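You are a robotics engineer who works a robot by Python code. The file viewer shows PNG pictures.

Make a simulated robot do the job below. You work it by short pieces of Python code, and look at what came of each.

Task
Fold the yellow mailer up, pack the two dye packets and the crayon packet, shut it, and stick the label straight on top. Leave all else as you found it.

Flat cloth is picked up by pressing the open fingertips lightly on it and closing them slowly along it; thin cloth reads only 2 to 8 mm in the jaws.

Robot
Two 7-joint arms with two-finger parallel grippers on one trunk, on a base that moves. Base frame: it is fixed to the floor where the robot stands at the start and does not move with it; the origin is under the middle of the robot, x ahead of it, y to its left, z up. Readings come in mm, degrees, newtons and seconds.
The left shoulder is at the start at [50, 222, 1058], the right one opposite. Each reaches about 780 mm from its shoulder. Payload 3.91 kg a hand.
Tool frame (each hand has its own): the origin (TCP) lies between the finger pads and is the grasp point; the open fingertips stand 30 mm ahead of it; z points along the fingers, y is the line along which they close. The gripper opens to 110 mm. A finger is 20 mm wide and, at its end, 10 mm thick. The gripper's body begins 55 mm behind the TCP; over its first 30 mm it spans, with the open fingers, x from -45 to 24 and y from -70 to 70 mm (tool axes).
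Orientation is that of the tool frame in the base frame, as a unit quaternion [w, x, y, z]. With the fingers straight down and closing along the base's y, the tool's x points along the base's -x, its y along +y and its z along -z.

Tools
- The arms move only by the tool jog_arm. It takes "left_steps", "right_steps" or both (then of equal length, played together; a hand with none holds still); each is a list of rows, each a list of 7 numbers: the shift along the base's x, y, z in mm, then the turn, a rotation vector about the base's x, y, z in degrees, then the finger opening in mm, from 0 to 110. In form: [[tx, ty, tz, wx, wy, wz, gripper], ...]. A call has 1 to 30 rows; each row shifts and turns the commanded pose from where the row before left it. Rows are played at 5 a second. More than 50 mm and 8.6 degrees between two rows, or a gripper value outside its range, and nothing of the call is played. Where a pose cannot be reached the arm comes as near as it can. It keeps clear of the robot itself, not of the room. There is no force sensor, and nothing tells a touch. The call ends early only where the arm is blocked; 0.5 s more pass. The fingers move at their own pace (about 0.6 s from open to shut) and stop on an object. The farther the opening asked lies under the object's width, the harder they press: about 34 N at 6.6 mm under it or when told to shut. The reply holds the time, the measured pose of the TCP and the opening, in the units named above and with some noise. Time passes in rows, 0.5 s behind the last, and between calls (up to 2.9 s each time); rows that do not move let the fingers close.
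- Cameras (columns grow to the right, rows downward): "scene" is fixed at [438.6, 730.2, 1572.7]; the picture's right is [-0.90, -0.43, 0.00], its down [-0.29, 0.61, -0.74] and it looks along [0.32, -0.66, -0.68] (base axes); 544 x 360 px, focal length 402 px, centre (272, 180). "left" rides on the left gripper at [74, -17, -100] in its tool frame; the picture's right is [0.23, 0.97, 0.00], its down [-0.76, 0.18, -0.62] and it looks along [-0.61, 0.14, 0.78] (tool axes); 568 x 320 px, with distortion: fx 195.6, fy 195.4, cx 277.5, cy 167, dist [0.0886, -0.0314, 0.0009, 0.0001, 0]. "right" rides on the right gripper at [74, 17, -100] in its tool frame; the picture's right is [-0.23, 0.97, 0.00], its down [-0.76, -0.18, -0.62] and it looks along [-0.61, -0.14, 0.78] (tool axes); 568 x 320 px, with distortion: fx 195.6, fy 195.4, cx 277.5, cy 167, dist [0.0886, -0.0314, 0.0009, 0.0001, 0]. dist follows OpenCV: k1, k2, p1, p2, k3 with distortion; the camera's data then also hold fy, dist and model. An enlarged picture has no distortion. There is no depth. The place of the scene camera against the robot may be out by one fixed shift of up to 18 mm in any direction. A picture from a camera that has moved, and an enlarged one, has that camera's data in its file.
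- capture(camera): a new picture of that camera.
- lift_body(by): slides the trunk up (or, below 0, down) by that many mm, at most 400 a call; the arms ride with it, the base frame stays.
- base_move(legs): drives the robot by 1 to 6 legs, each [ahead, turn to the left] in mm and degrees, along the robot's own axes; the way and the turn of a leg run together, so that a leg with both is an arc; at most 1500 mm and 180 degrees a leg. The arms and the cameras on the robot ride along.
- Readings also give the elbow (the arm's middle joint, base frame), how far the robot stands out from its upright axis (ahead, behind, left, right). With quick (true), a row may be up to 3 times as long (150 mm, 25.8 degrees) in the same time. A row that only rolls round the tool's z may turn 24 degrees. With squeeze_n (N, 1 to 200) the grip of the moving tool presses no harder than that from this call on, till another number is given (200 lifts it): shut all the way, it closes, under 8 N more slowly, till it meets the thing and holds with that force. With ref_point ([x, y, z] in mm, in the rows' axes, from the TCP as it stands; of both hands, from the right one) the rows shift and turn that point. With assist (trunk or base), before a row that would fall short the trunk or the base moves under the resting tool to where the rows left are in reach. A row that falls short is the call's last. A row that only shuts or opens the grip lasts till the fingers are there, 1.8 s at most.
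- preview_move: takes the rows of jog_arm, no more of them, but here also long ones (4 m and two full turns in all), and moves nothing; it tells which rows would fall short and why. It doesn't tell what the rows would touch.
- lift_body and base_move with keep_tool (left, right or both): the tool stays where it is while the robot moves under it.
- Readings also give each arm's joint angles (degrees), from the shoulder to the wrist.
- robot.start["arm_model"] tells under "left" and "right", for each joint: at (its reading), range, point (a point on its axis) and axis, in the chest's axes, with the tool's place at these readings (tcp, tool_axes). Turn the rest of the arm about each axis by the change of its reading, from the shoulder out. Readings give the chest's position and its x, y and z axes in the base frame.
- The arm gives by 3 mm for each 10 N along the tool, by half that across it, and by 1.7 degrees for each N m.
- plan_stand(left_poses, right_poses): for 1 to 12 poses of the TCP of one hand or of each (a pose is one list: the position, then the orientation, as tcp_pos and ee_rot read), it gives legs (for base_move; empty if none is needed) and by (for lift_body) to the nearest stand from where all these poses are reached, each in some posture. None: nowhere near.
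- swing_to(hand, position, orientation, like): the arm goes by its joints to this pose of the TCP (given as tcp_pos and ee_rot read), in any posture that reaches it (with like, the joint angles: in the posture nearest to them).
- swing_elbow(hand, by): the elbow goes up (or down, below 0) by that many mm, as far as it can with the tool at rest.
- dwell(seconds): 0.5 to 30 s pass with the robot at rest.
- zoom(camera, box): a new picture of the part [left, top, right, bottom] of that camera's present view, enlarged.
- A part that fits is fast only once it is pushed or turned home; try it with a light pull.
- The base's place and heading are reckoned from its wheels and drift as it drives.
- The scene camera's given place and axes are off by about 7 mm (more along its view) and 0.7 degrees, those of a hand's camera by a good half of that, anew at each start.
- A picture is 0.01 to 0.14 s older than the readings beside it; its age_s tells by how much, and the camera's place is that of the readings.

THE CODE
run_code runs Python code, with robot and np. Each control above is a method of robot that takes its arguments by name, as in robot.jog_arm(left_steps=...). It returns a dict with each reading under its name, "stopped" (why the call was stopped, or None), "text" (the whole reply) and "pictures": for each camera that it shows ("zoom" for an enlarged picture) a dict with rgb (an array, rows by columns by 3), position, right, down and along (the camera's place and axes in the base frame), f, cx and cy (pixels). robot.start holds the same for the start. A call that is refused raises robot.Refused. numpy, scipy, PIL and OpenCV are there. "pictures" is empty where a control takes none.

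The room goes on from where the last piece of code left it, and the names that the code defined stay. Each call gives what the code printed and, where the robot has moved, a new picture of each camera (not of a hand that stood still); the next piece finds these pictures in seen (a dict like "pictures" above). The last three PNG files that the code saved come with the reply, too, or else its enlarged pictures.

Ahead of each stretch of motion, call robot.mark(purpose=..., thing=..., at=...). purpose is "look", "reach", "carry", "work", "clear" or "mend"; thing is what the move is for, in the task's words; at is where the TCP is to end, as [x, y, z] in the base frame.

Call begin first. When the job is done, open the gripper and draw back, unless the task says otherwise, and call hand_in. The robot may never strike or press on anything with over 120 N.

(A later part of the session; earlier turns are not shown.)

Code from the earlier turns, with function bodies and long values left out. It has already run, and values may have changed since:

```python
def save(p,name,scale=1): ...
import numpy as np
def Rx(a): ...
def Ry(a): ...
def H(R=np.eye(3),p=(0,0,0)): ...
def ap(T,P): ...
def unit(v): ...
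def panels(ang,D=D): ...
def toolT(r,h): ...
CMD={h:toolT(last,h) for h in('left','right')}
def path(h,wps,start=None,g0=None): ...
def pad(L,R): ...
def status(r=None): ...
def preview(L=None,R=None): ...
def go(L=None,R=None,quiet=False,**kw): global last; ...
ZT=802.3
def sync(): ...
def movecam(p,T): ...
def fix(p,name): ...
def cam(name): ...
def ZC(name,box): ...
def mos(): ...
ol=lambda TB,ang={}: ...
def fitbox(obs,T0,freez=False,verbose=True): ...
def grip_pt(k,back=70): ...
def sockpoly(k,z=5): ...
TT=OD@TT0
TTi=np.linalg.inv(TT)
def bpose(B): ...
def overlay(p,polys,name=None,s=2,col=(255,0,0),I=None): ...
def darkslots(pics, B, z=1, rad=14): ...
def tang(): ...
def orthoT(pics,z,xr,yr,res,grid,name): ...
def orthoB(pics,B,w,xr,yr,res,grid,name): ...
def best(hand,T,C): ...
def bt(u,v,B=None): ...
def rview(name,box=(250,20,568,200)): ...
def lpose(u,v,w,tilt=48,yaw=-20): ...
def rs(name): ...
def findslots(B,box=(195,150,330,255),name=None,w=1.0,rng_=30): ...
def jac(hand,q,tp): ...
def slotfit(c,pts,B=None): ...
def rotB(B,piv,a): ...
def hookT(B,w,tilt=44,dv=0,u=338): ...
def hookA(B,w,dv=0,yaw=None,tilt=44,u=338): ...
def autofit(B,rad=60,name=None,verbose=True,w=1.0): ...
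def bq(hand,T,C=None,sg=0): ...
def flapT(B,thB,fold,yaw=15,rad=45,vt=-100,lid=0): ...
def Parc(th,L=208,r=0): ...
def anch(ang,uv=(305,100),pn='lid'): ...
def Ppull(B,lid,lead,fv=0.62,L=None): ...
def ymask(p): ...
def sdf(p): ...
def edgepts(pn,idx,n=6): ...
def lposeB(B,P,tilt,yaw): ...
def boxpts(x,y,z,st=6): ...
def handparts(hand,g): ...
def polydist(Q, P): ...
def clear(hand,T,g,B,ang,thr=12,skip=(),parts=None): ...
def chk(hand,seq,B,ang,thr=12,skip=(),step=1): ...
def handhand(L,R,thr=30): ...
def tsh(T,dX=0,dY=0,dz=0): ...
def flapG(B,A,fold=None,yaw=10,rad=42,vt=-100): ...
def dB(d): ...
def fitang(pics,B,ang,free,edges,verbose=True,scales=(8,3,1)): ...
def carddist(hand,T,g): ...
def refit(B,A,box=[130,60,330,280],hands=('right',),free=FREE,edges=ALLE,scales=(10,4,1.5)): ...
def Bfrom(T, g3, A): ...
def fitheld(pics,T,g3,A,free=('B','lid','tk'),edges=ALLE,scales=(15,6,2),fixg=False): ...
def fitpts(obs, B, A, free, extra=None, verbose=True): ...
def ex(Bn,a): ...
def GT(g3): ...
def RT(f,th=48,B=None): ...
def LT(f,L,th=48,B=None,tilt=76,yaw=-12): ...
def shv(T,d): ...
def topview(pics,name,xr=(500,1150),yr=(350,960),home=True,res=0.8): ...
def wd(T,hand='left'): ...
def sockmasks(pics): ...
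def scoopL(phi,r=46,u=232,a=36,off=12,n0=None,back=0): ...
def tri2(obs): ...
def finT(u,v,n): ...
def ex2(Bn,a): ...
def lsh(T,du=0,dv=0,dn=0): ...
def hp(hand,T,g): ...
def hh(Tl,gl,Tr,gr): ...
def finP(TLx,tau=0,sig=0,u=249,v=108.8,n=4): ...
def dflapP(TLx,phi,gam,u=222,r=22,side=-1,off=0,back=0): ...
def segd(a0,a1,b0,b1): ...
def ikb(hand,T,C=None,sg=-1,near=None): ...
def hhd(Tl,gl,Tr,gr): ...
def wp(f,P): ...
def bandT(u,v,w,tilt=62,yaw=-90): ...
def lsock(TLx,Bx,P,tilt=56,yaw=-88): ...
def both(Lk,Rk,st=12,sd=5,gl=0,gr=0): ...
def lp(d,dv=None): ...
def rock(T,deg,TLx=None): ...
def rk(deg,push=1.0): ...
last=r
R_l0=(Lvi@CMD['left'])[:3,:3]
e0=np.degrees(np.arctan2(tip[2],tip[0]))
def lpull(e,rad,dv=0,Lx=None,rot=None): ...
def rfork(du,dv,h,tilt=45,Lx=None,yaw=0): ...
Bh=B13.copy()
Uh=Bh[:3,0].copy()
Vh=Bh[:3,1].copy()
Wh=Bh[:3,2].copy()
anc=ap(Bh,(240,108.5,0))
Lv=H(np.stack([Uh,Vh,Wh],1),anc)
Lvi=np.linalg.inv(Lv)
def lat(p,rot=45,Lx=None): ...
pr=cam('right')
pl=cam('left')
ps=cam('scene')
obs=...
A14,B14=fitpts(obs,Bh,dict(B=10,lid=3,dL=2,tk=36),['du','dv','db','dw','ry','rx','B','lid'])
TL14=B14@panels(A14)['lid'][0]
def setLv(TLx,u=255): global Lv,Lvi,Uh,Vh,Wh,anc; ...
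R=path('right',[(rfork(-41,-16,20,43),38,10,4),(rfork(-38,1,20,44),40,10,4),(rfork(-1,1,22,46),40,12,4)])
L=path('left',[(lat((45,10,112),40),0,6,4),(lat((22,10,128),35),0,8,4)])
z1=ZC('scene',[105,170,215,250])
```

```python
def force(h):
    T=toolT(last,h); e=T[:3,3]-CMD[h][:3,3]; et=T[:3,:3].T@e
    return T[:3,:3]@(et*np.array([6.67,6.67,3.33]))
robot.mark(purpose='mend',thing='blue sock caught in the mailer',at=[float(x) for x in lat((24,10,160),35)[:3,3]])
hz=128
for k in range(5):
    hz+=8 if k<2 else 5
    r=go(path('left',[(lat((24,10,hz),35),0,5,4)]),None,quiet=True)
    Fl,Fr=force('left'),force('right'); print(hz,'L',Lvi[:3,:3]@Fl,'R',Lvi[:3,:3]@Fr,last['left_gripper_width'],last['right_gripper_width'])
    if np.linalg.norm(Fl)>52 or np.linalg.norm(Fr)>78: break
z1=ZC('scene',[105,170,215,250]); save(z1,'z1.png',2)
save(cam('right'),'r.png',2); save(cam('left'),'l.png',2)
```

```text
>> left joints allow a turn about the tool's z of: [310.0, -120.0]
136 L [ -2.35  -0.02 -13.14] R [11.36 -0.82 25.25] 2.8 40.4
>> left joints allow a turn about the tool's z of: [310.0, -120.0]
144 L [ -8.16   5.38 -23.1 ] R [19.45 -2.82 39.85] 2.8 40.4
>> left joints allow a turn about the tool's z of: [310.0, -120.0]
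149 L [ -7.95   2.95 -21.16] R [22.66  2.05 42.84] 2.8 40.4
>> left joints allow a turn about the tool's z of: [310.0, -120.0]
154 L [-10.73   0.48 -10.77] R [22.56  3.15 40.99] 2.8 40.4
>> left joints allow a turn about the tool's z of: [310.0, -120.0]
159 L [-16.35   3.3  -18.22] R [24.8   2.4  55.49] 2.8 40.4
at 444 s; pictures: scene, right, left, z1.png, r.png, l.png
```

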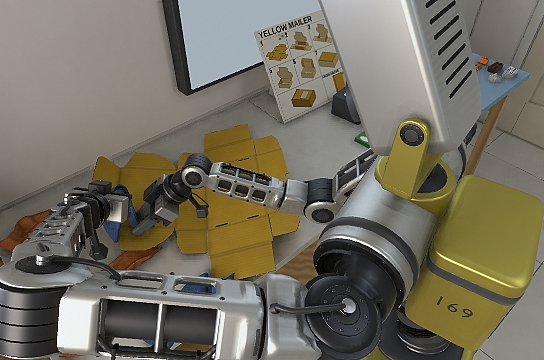

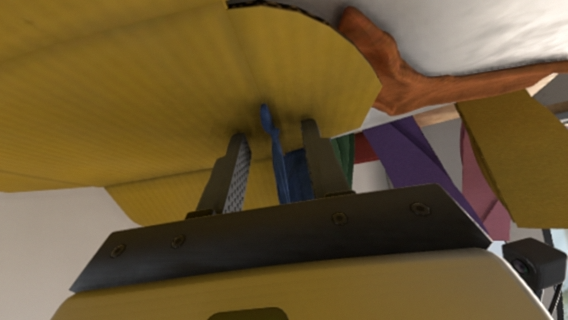

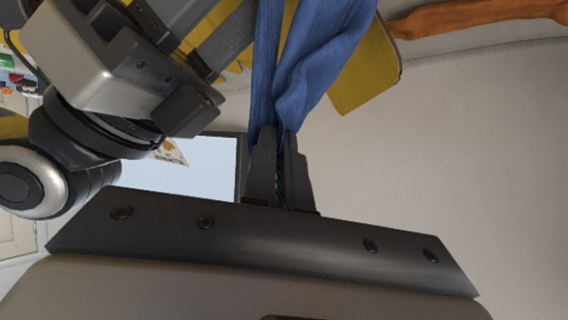

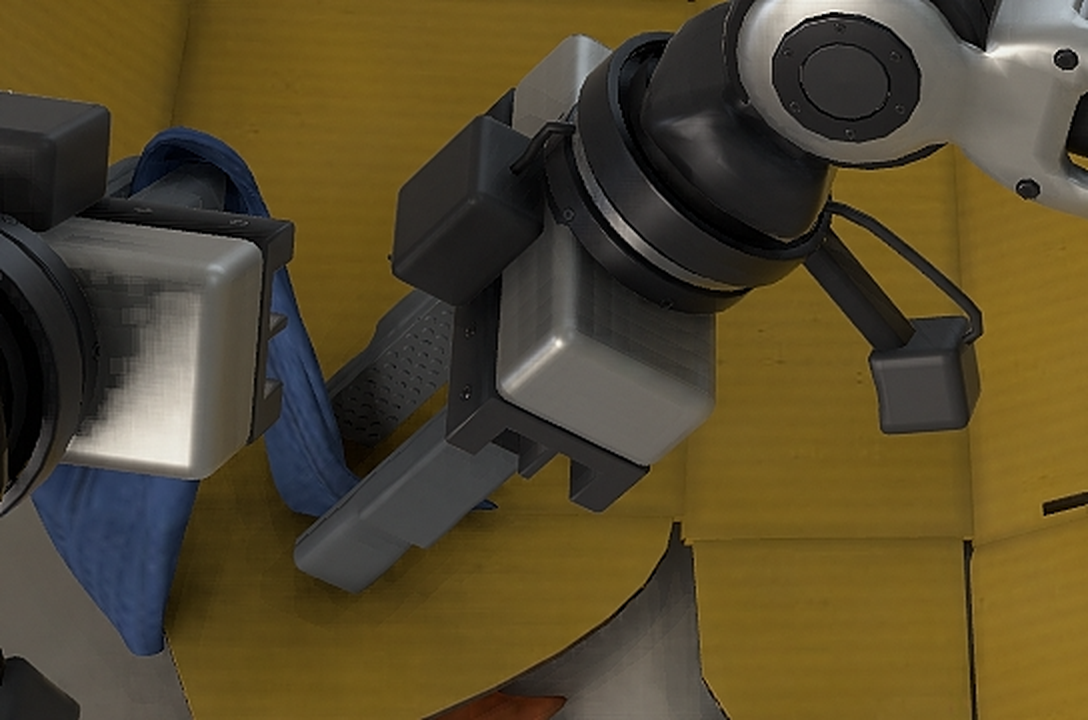

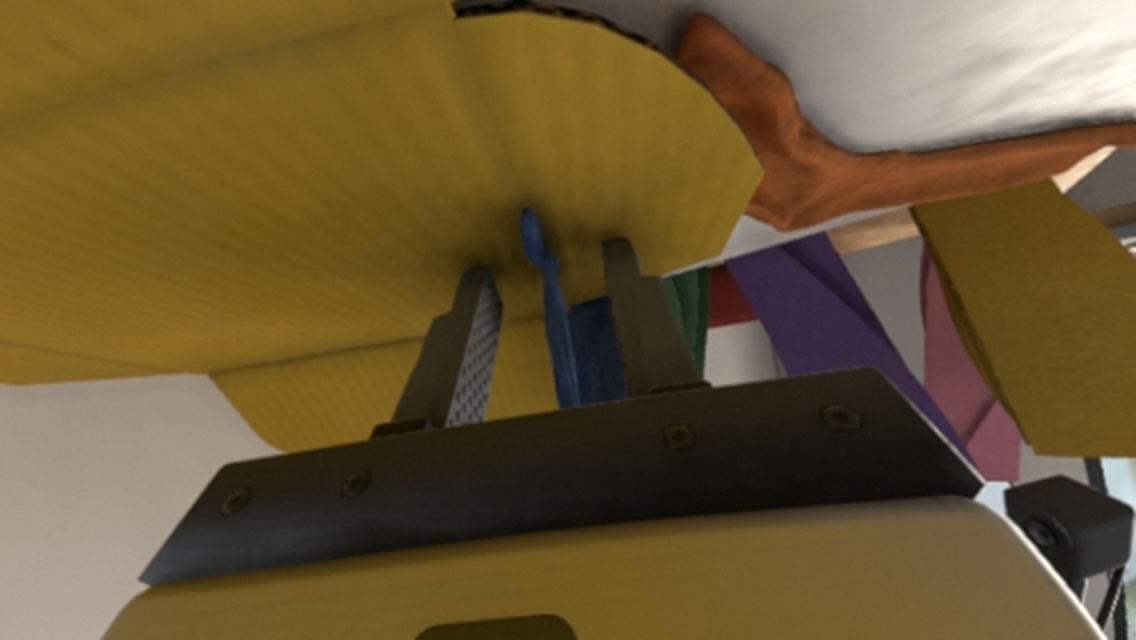

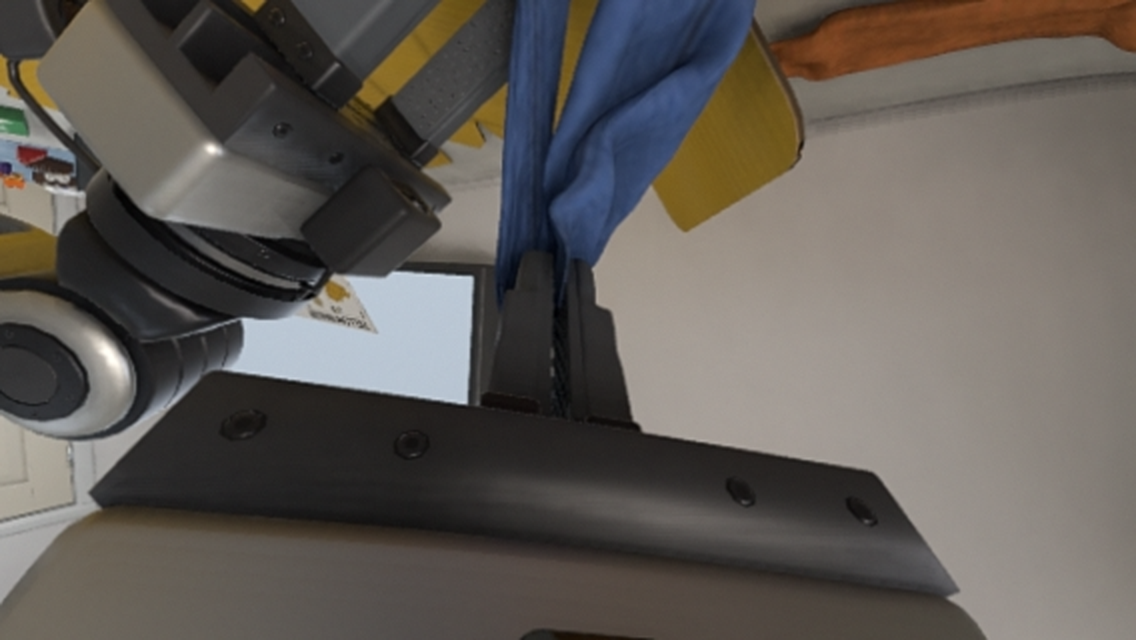

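```python
def errs(): return {h:(Lvi[:3,:3]@(toolT(last,h)[:3,3]-CMD[h][:3,3])).round(1) for h in('left','right')}
print(errs())
for k in range(4):
    hz+=5
    r=go(path('left',[(lat((22,10,hz),35),0,5,4)]),None,quiet=True)
    Fl,Fr=force('left'),force('right'); print(hz,'L',Lvi[:3,:3]@Fl,'R',Lvi[:3,:3]@Fr,errs(),last['left_gripper_width'],last['chest position'])
    if np.linalg.norm(Fl)>52 or np.linalg.norm(Fr)>78: break
z1=ZC('scene',[105,170,215,250]); save(z1,'z1.png',2)
save(ZC('right',[220,70,350,210]),'r.png',2)
```

```text
{'left': array([-2.6, -0.6, -3.4]), 'right': array([ 1.5,  0.4, 10.3])}
>> left joints allow a turn about the tool's z of: [310.0, -120.0]
164 L [ -2.98  -0.47 -24.38] R [27.76  0.29 61.12] {'left': array([-0.7, -1.8, -4.7]), 'right': array([ 1.8,  0.1, 11.3])} 2.8 [407.4, 301.1, 1155.9]
>> left joints allow a turn about the tool's z of: [310.0, -120.0]
169 L [ -7.11   8.02 -25.02] R [21.79 -4.72 61.64] {'left': array([-1.2,  0.3, -4.3]), 'right': array([ 0.4, -0.7, 11.8])} 3.1 [407.4, 301.1, 1155.9]
>> left joints allow a turn about the tool's z of: [310.0, -110.0]
174 L [ -4.04   2.84 -29.57] R [31.54 -7.72 76.43] {'left': array([-0.9, -1.3, -5.5]), 'right': array([ 1.6, -1.1, 14.3])} 3.1 [407.3, 301.1, 1155.9]
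at 446 s; pictures: scene, right, left, z1.png, r.png
```

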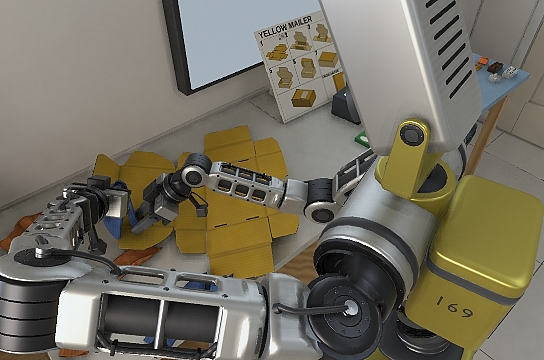

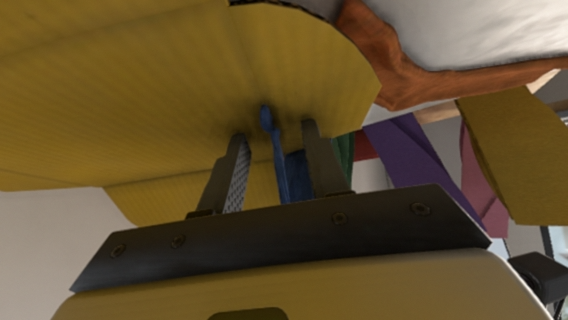

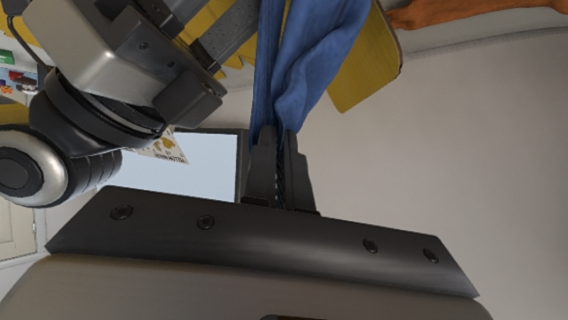

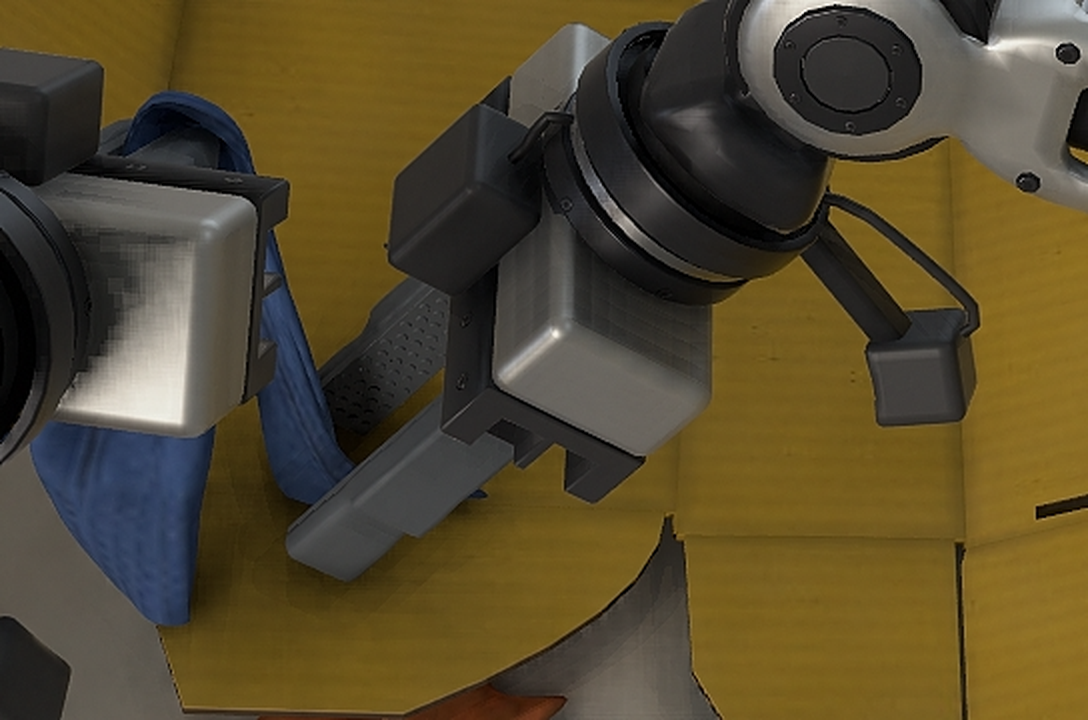

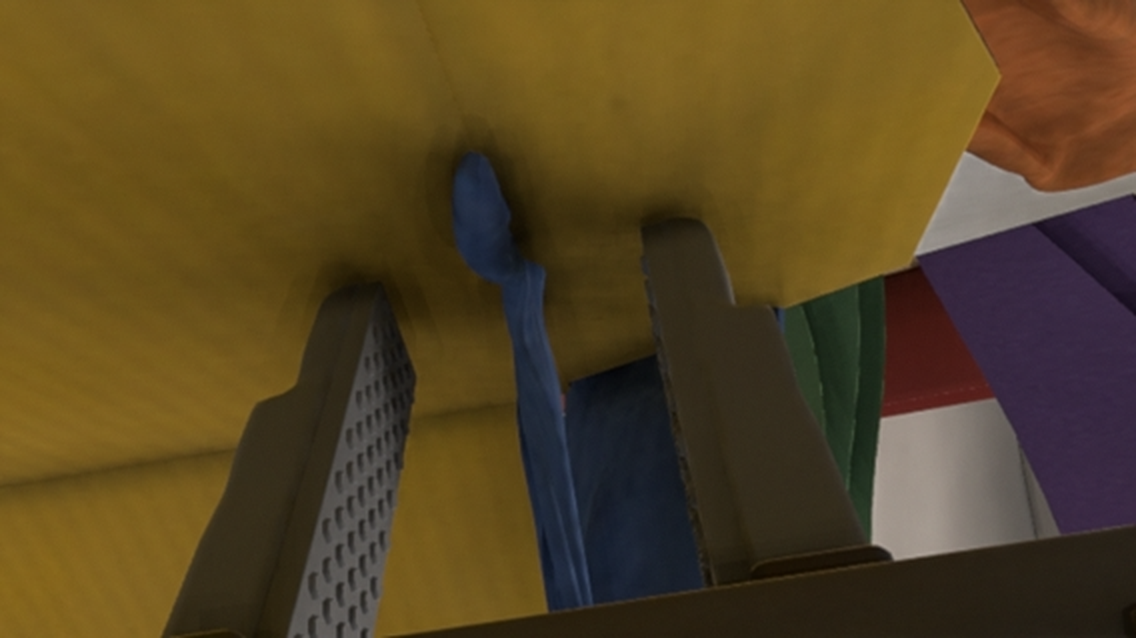

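```python
for k in range(4):
    hz+=5
    r=go(path('left',[(lat((20,10,hz),35),0,5,4)]),None,quiet=True)
    e=errs(); print(hz,e,last['left_gripper_width'])
    if e['right'][2]>17.3 or e['right'][2]<5: break
r=robot.dwell(seconds=1.5); last=r; print(errs())
z1=ZC('scene',[105,170,215,250]); save(z1,'z1.png',2)
save(ZC('right',[220,70,350,210]),'r.png',2); save(cam('left'),'l.png',2)
```

```text
>> left joints allow a turn about the tool's z of: [310.0, -110.0]
179 {'left': array([-2. , -0.6, -5.9]), 'right': array([ 3.5, -0.9, 15.9])} 3.1
>> left joints allow a turn about the tool's z of: [310.0, -110.0]
184 {'left': array([-1.4, -0.1, -7.6]), 'right': array([ 1.9, -0.3, 16.8])} 3.1
>> left joints allow a turn about the tool's z of: [310.0, -110.0]
189 {'left': array([-2.4,  0.6, -9.1]), 'right': array([ 3. , -0.2, 19.4])} 3.1
{'left': array([-2.4,  0.4, -9.1]), 'right': array([ 3.1, -0.1, 19.3])}
at 455 s; pictures: scene, right, left, z1.png, r.png, l.png
```

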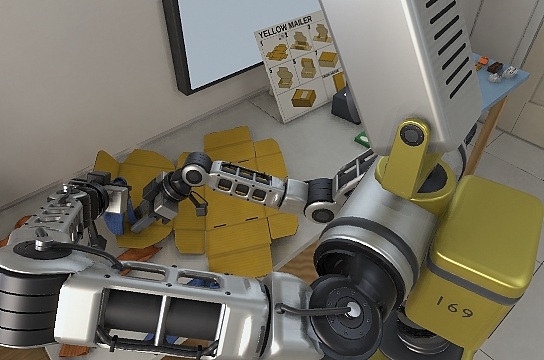

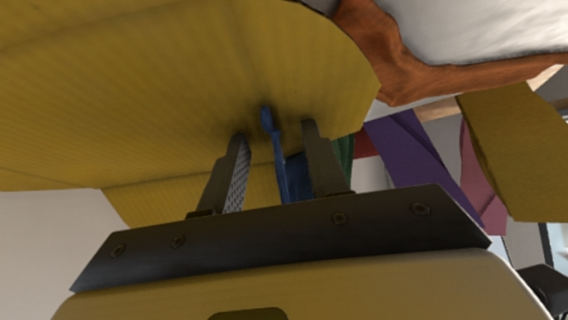

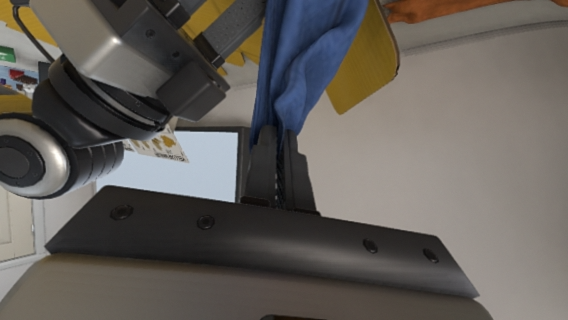

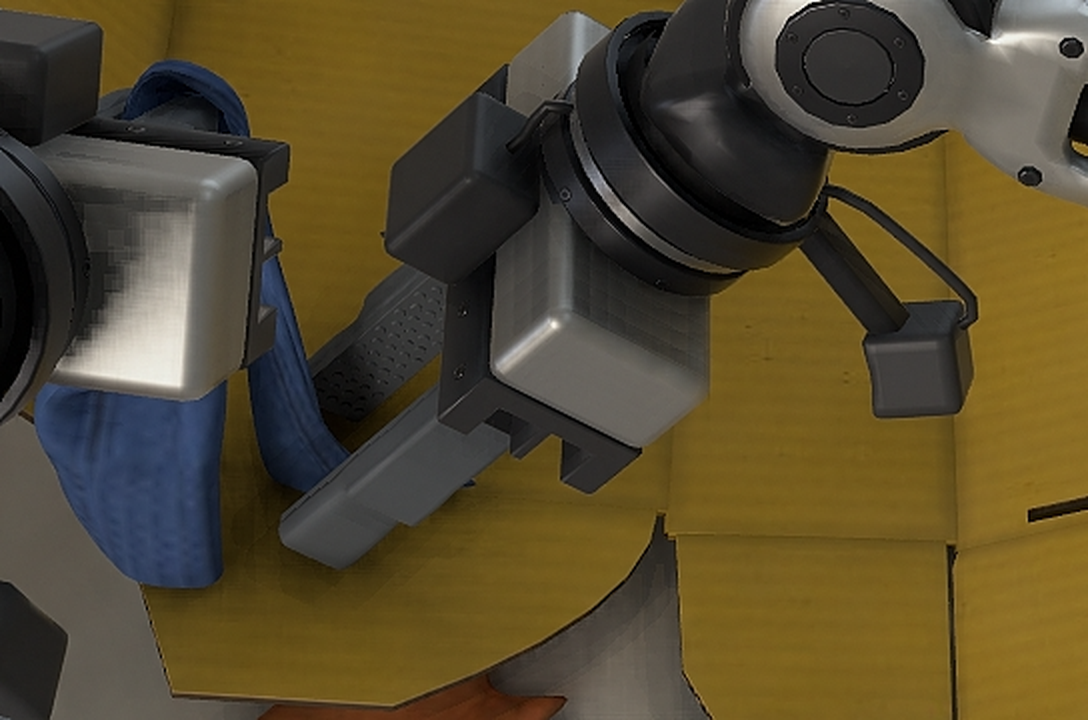

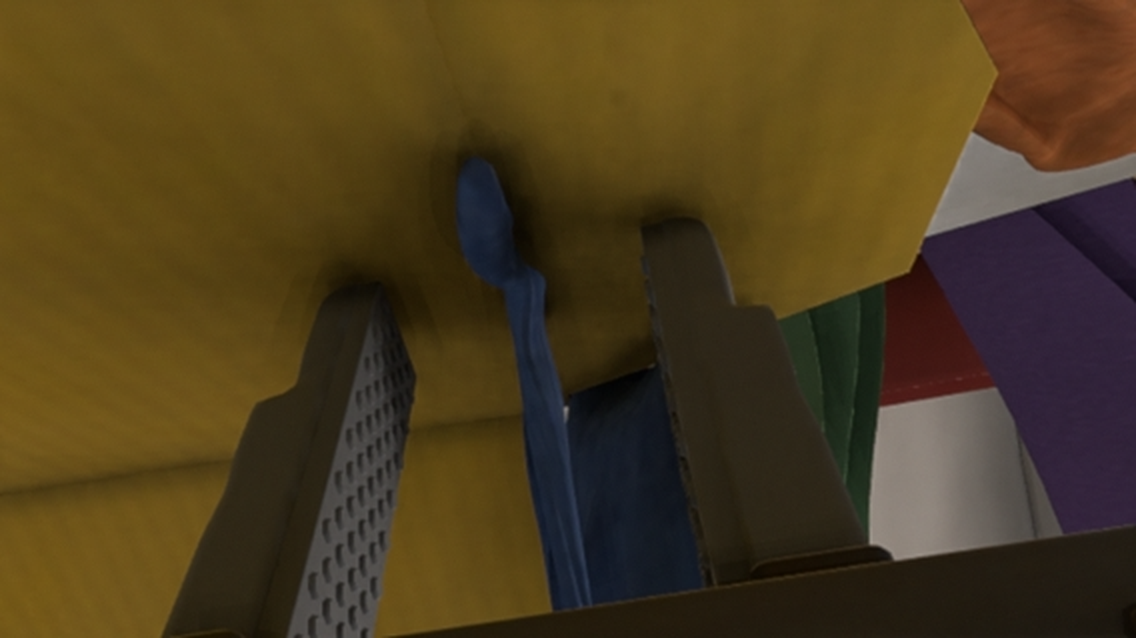

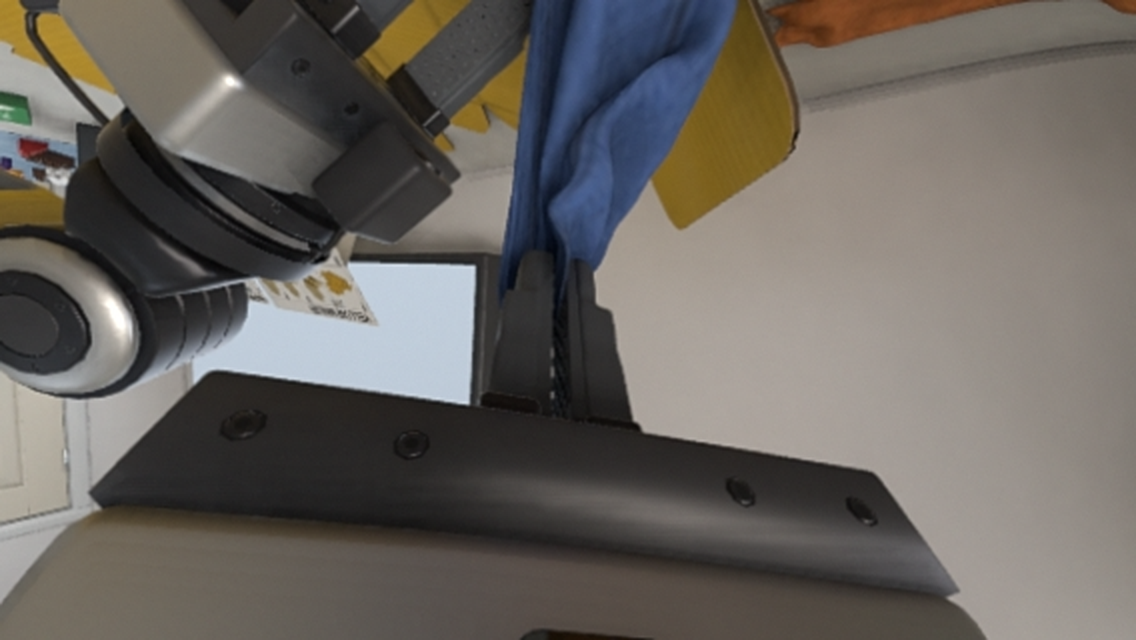

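```python
robot.mark(purpose='mend',thing='blue sock caught in the mailer',at=[float(x) for x in CMD['right'][:3,3]])
r=go(None,path('right',[(None,52,5),(None,64,5),(None,76,5),(None,88,5)]),quiet=True); print(errs(),last['right_gripper_width'],last['left_gripper_width'])
z1=ZC('scene',[105,170,215,250]); save(z1,'z1.png',2)
save(cam('right'),'r.png',2); save(cam('left'),'l.png',2)
```

```text
>> right joints allow a turn about the tool's z of: [40.0, -290.0]
{'left': array([-2.6, -0.5, -8.6]), 'right': array([ 2.3,  2. , 17.7])} 88.2 3.1
at 458 s; pictures: scene, right, z1.png, r.png, l.png
```

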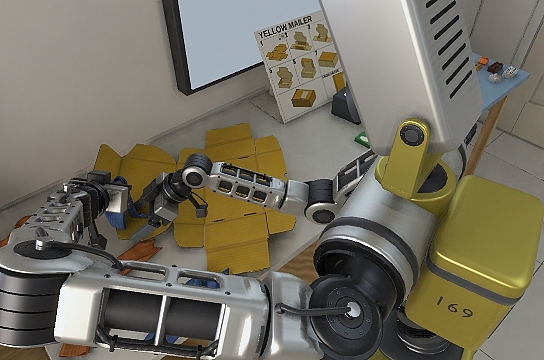

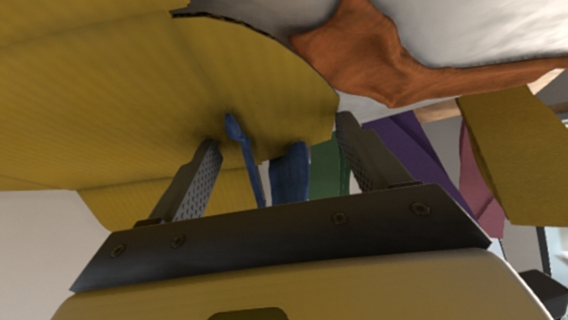

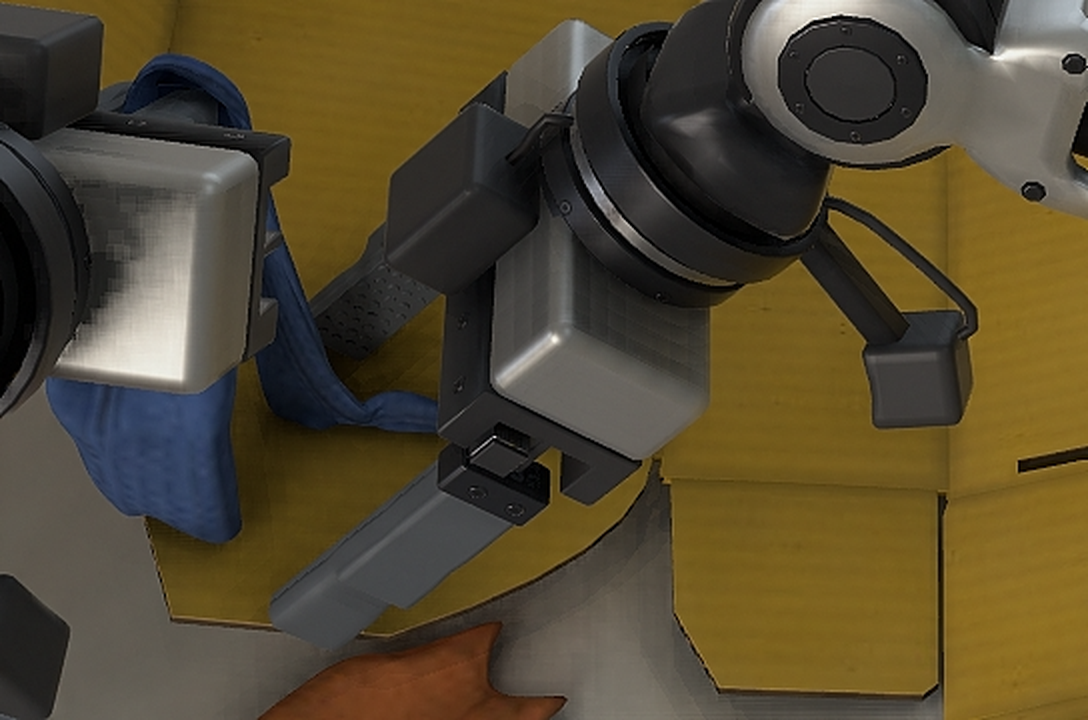

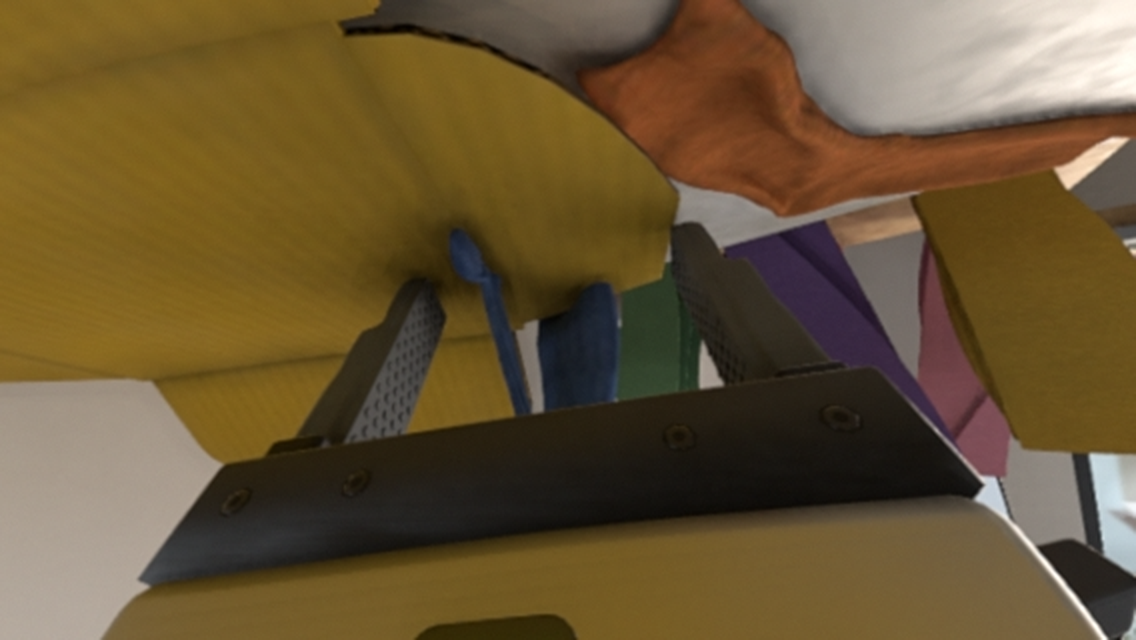

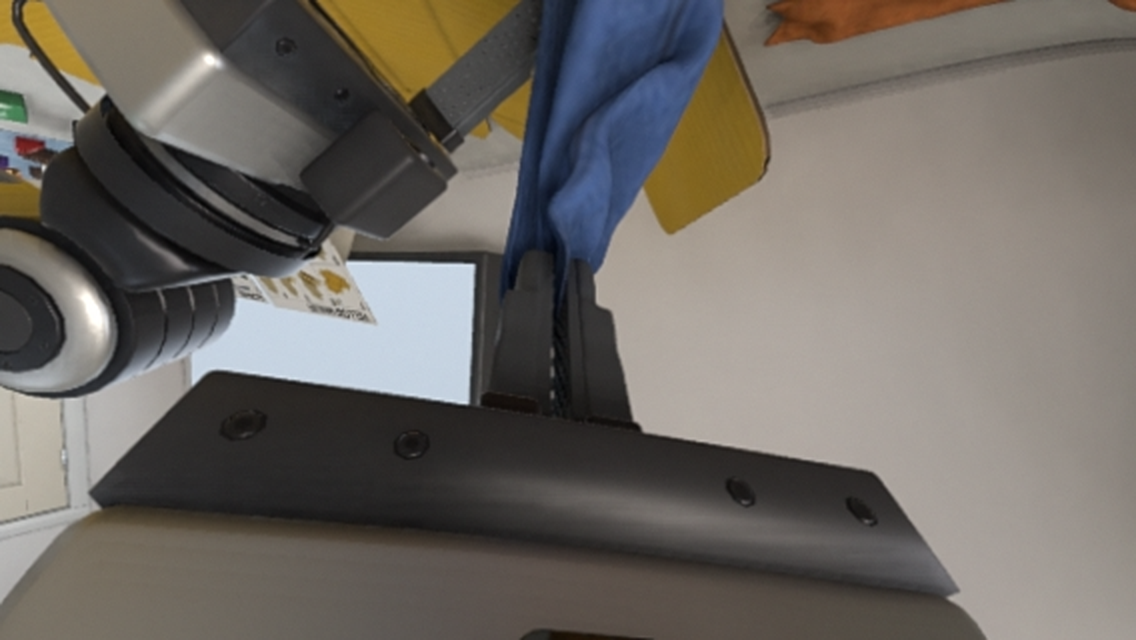

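```python
R0f=(Lvi@CMD['right'])[:3,:3].copy(); pin=ap(Lvi@CMD['right'],(10,-49,30)); print(pin)
def rroll(rho,g,dp=(0,0,0)):
    R=Rx(rho)@R0f
    return Lv@H(R,pin+np.array(dp)-R@np.array([10,-(g/2+5),30.]))
print(Rx(10))
for rho,g in((7,88),(7,58),(-10,58),(-20,58),(-28,58)):
    T=rroll(rho,g); Ta=shv(T,np.array([0,0,17.])); print(rho,g,ap(Lvi@Ta,(10,g/2+5,30)),wd(T,'right'),clear('right',Ta,g,Bh,{},15,skip=tuple(panels({}).keys())),end=' '); handhand([(toolT(last,'left'),0)],[(Ta,g)])
R=path('right',[(rroll(7,88),88,10,4),(rroll(7,58),58,5,4),(rroll(-12,58),58,6,4)])
preview(None,R)
```

```text
[ -1. -48.  22.]
[[ 1.    0.    0.  ]
 [ 0.    0.98 -0.17]
 [ 0.    0.17  0.98]]
7 88 [-1.   49.27 50.94] 508.6070529351417 [] hand-hand min 38 at row 0
7 58 [-1.   19.49 47.29] 514.2276696645724 [] hand-hand min 38 at row 0
-10 58 [-1.   18.97 27.19] 503.67452845143345 [] hand-hand min 48 at row 0
-20 58 [-1.   15.9  15.74] 502.4320314316703 [('f+', 'table', 14)] hand-hand min 51 at row 0
-28 58 [-1.   12.04  7.08] 504.1775205991717 [('f+', 'table', 5)] hand-hand min 51 at row 0
preview 10 rows: every row is in reach
at 461 s; pictures: scene
```

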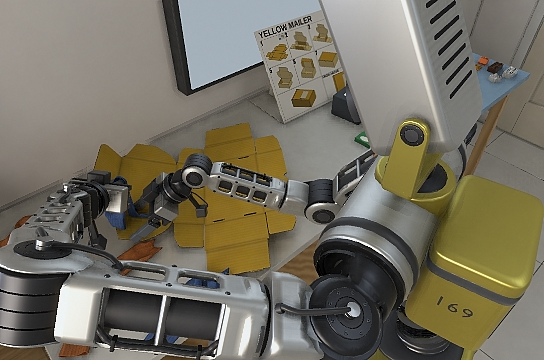

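```python
R=path('right',[(rroll(11,88),88,10,4),(rroll(11,58),58,5,4),(rroll(-12,58),58,6,4)])
robot.mark(purpose='mend',thing='blue sock caught in the mailer',at=[float(x) for x in R[-1][0][:3,3]])
r=go(None,R,quiet=True); print(errs(),last['right_gripper_width'],last['left_gripper_width']); status()
z1=ZC('scene',[105,170,215,250]); save(z1,'z1.png',2)
save(cam('right'),'r.png',2); save(cam('left'),'l.png',2)
```

```text
>> right joints allow a turn about the tool's z of: [40.0, -270.0]
{'left': array([-3.9, -1.8, -9.8]), 'right': array([ 3.5,  2.9, 18.1])} 58.0 3.1
left tcp [1007.8  336.3  990.9] err [-2.11 -3.71 -9.83] rot err [ 0.97  0.01 -0.06] grip 3.1 q [111.0, 34.7, -135.8, 85.9, 10.7, 15.5, 83.5]
right tcp [1000.7  293.1  861.8] err [ 1.19  4.4  18.13] rot err [ 0.88 -2.45  0.2 ] grip 58.0 q [32.8, -10.7, -28.2, 73.1, 6.6, -56.8, -16.1]
t 464.3 chest [407.4, 301.1, 1155.9] stopped None
at 466 s; pictures: scene, right, z1.png, r.png, l.png
```

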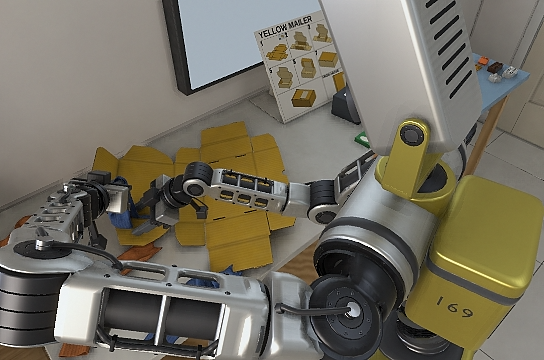

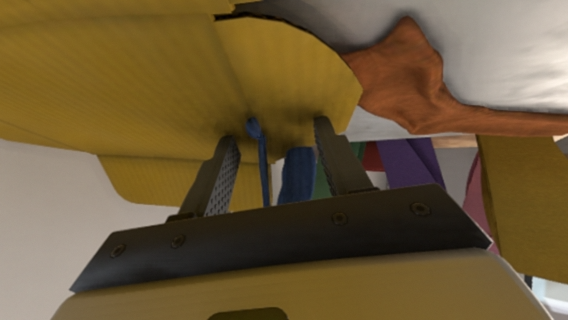

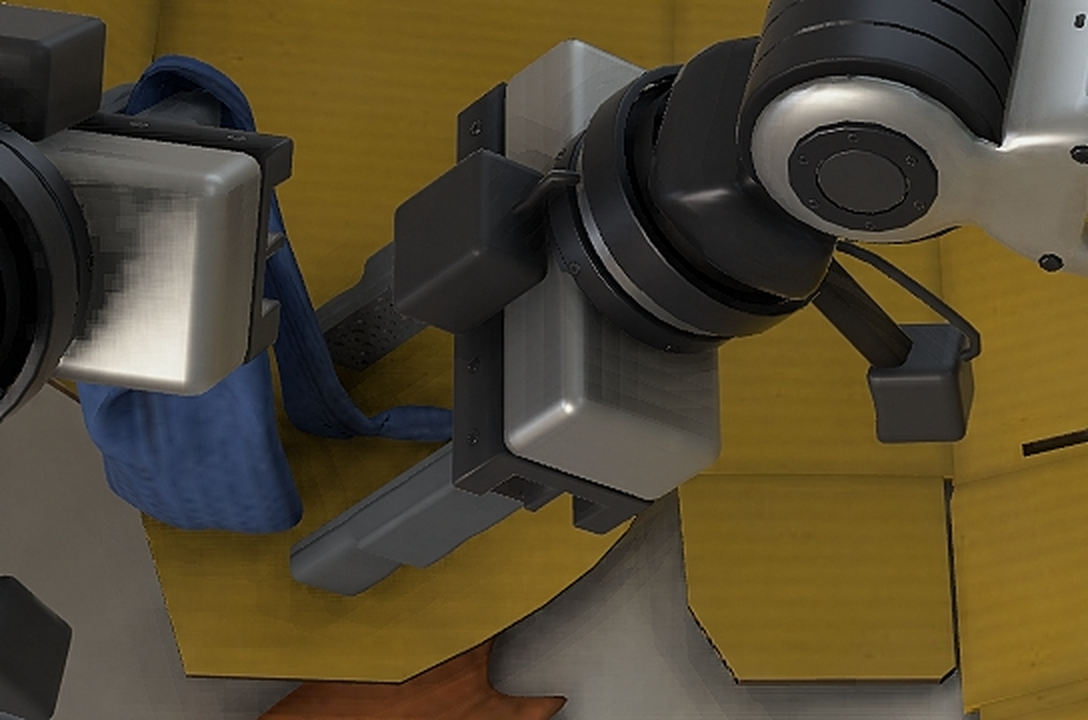

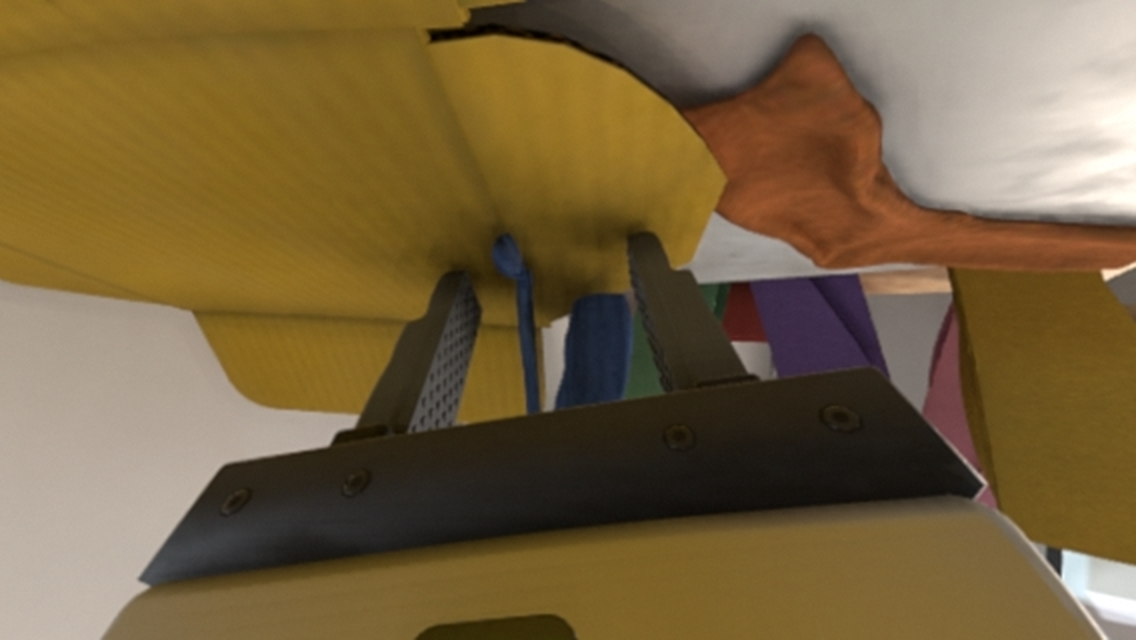

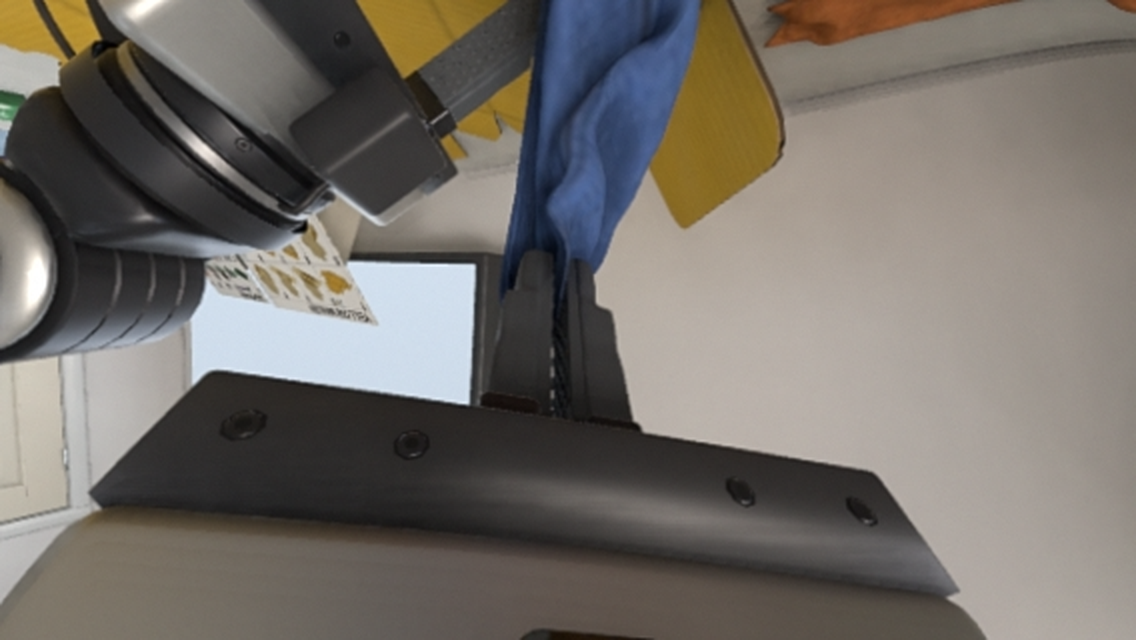

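```python
za=ZC('right',[225,95,305,165]); sa=ZC('scene',[128,200,158,222])
wp=[(rroll(-21,58),58,30,8.5)]
for k in range(4): wp+=[(rroll(4,58),58,30,8.5),(rroll(-21,58),58,30,8.5)]
wp+=[(rroll(-4,58),58,30,8.6),(rroll(-12,58),58,30,8.5)]
R=path('right',wp); print(len(R))
robot.mark(purpose='mend',thing='blue sock caught in the mailer',at=[float(x) for x in R[-1][0][:3,3]])
r=go(None,R,quiet=True); print(errs(),last['right_gripper_width'],last['left_gripper_width'])
zb=ZC('right',[225,95,305,165]); sb=ZC('scene',[128,200,158,222])
from PIL import Image
Image.fromarray(np.concatenate([za['rgb'],zb['rgb']],1)).save('a.png')
Image.fromarray(np.concatenate([sa['rgb'],sb['rgb']],1)).save('b.png')
```

```text
29
>> right joints allow a turn about the tool's z of: [40.0, -270.0]
{'left': array([-2.9, -0.6, -9.2]), 'right': array([ 3.1,  3. , 19.1])} 58.0 3.1
at 473 s; pictures: scene, a.png, b.png
```

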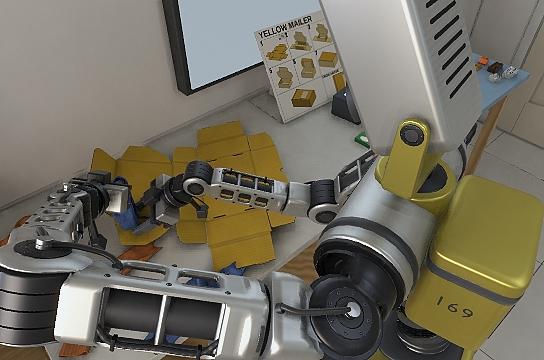

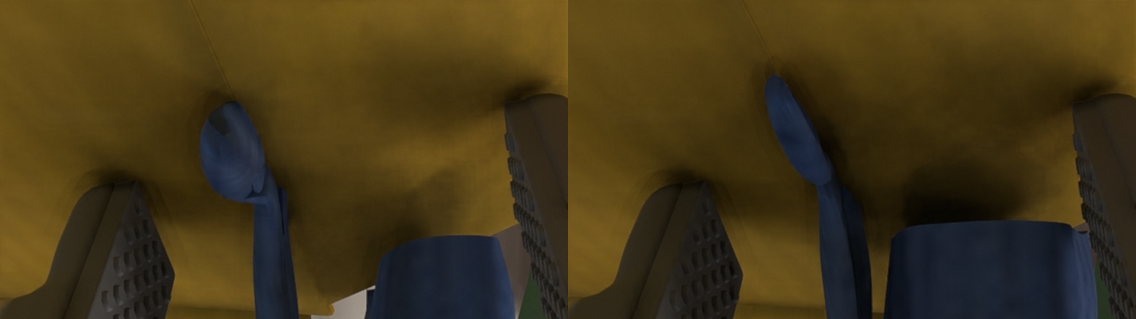

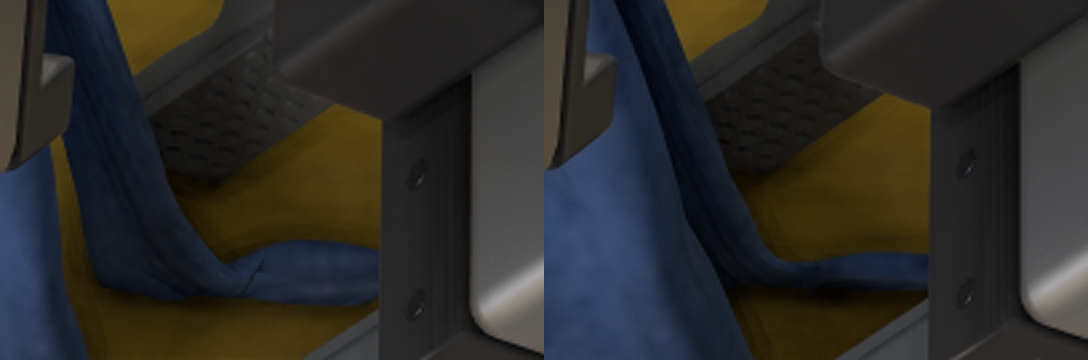

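```python
z1=ZC('scene',[105,170,215,250]); save(z1,'z1.png',2)
save(cam('right'),'r.png',2); save(cam('left'),'l.png',2)
```

```text
at 473 s; pictures: z1.png, r.png, l.png
```

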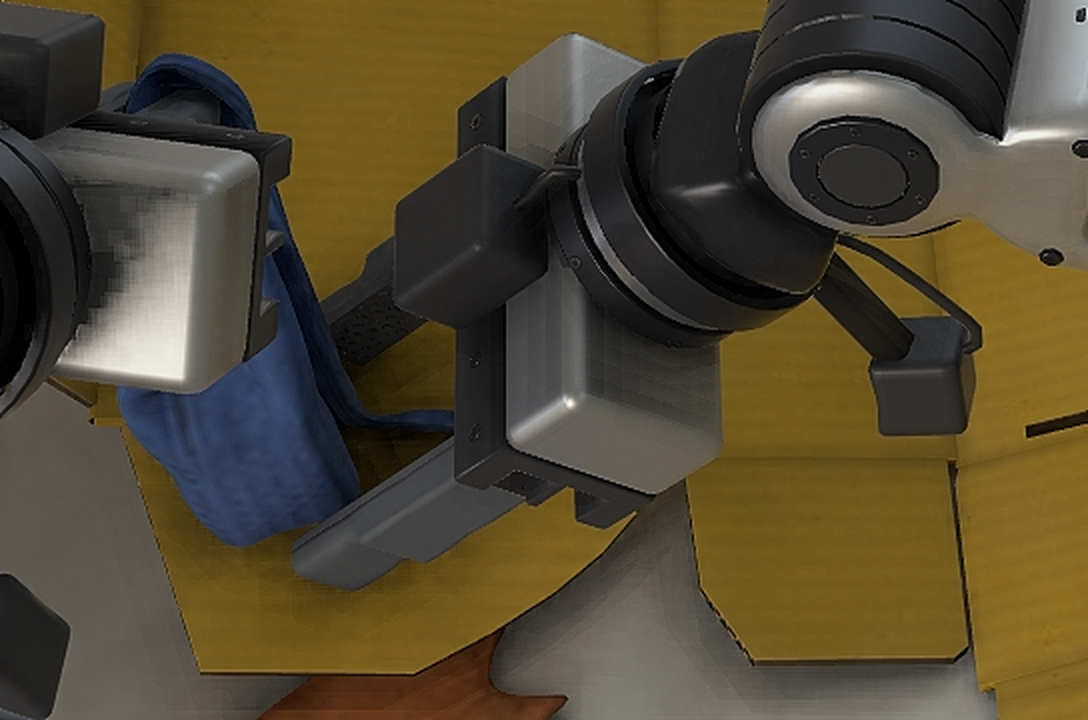

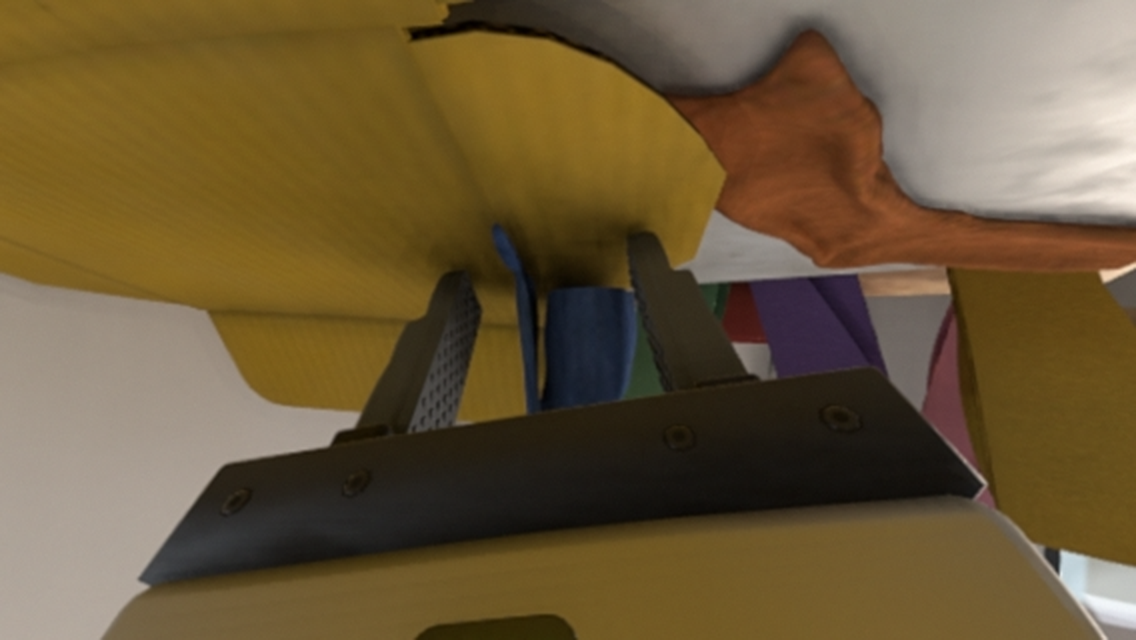

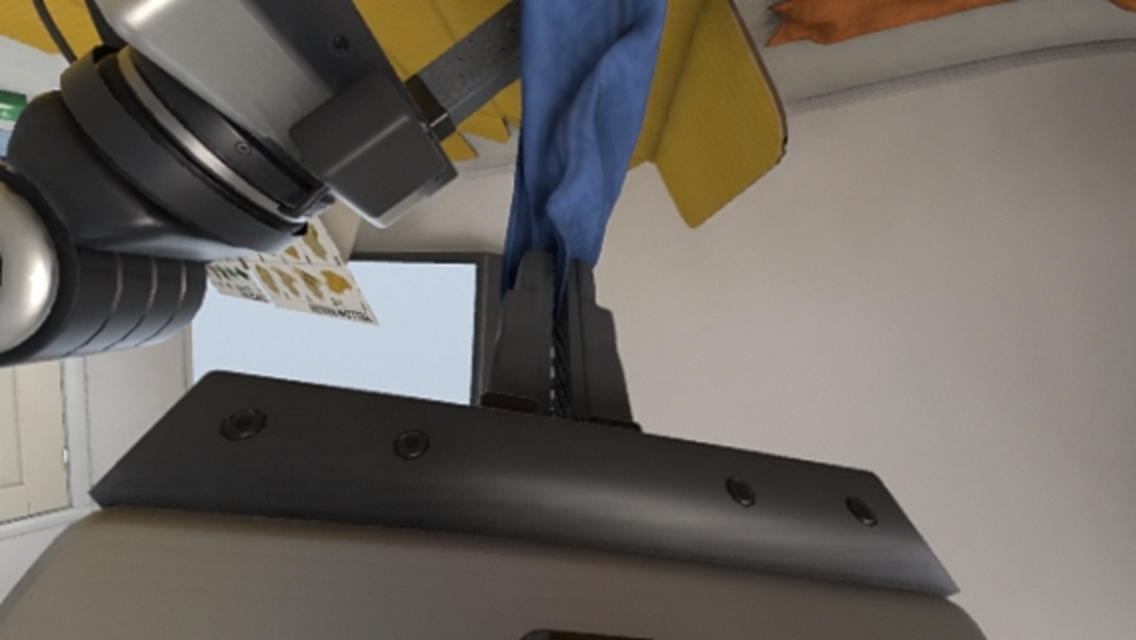

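```python
pr=cam('right'); pl=cam('left'); z1=ZC('scene',[105,170,215,250])
obs=[(pr,(410,32),'lid',(155.5,108.5)),(pr,(207,310),'lid',(305,-108.5)),(pr,(725,175),'dL',(224,177)),(pr,(697,258),'dL',(275.5,177)),
(z1,(92,420),'lid',(305,108.5)),(z1,(201,672),'dL',(275.5,177)),(z1,(417,674),'dL',(224,177)),(pl,(652,163),'lid',(305,-105))]
A15,TL15=fitpts(obs,TL14,dict(dL=-15,tk=36),['du','dv','db','dw','ry','rx','dL'])
print((TTi@TL15)[:3]); print(ap(Lvi@TL15,(245,108.5,0)))
for k in (1,-1): print('tip in lid',ap(np.linalg.inv(TL15)@toolT(last,'right'),(10,k*34,30)))
print('left',ap(np.linalg.inv(TL15)@toolT(last,'left'),(0,0,20)))
```

```text
{'du': 31.8, 'dv': -26.8, 'db': 2.7, 'dw': -21.7, 'ry': -12.8, 'rx': 1.0, 'dL': -23.7} res [-3.  0. -2.  0.  2.  1.  0.  0.  7. -1. -1.  3. -8.  3.  7. -0.]
[[  0.47  -0.87  -0.13 812.32]
 [  0.84   0.49  -0.24 402.82]
 [  0.28   0.01   0.96 777.22]]
[  8.29 -15.97  43.4 ]
tip in lid [237.4  145.52 -15.03]
tip in lid [238.4   79.47   1.08]
left [292.29 134.69 127.82]
at 473 s; pictures: 722_zoom.png
```

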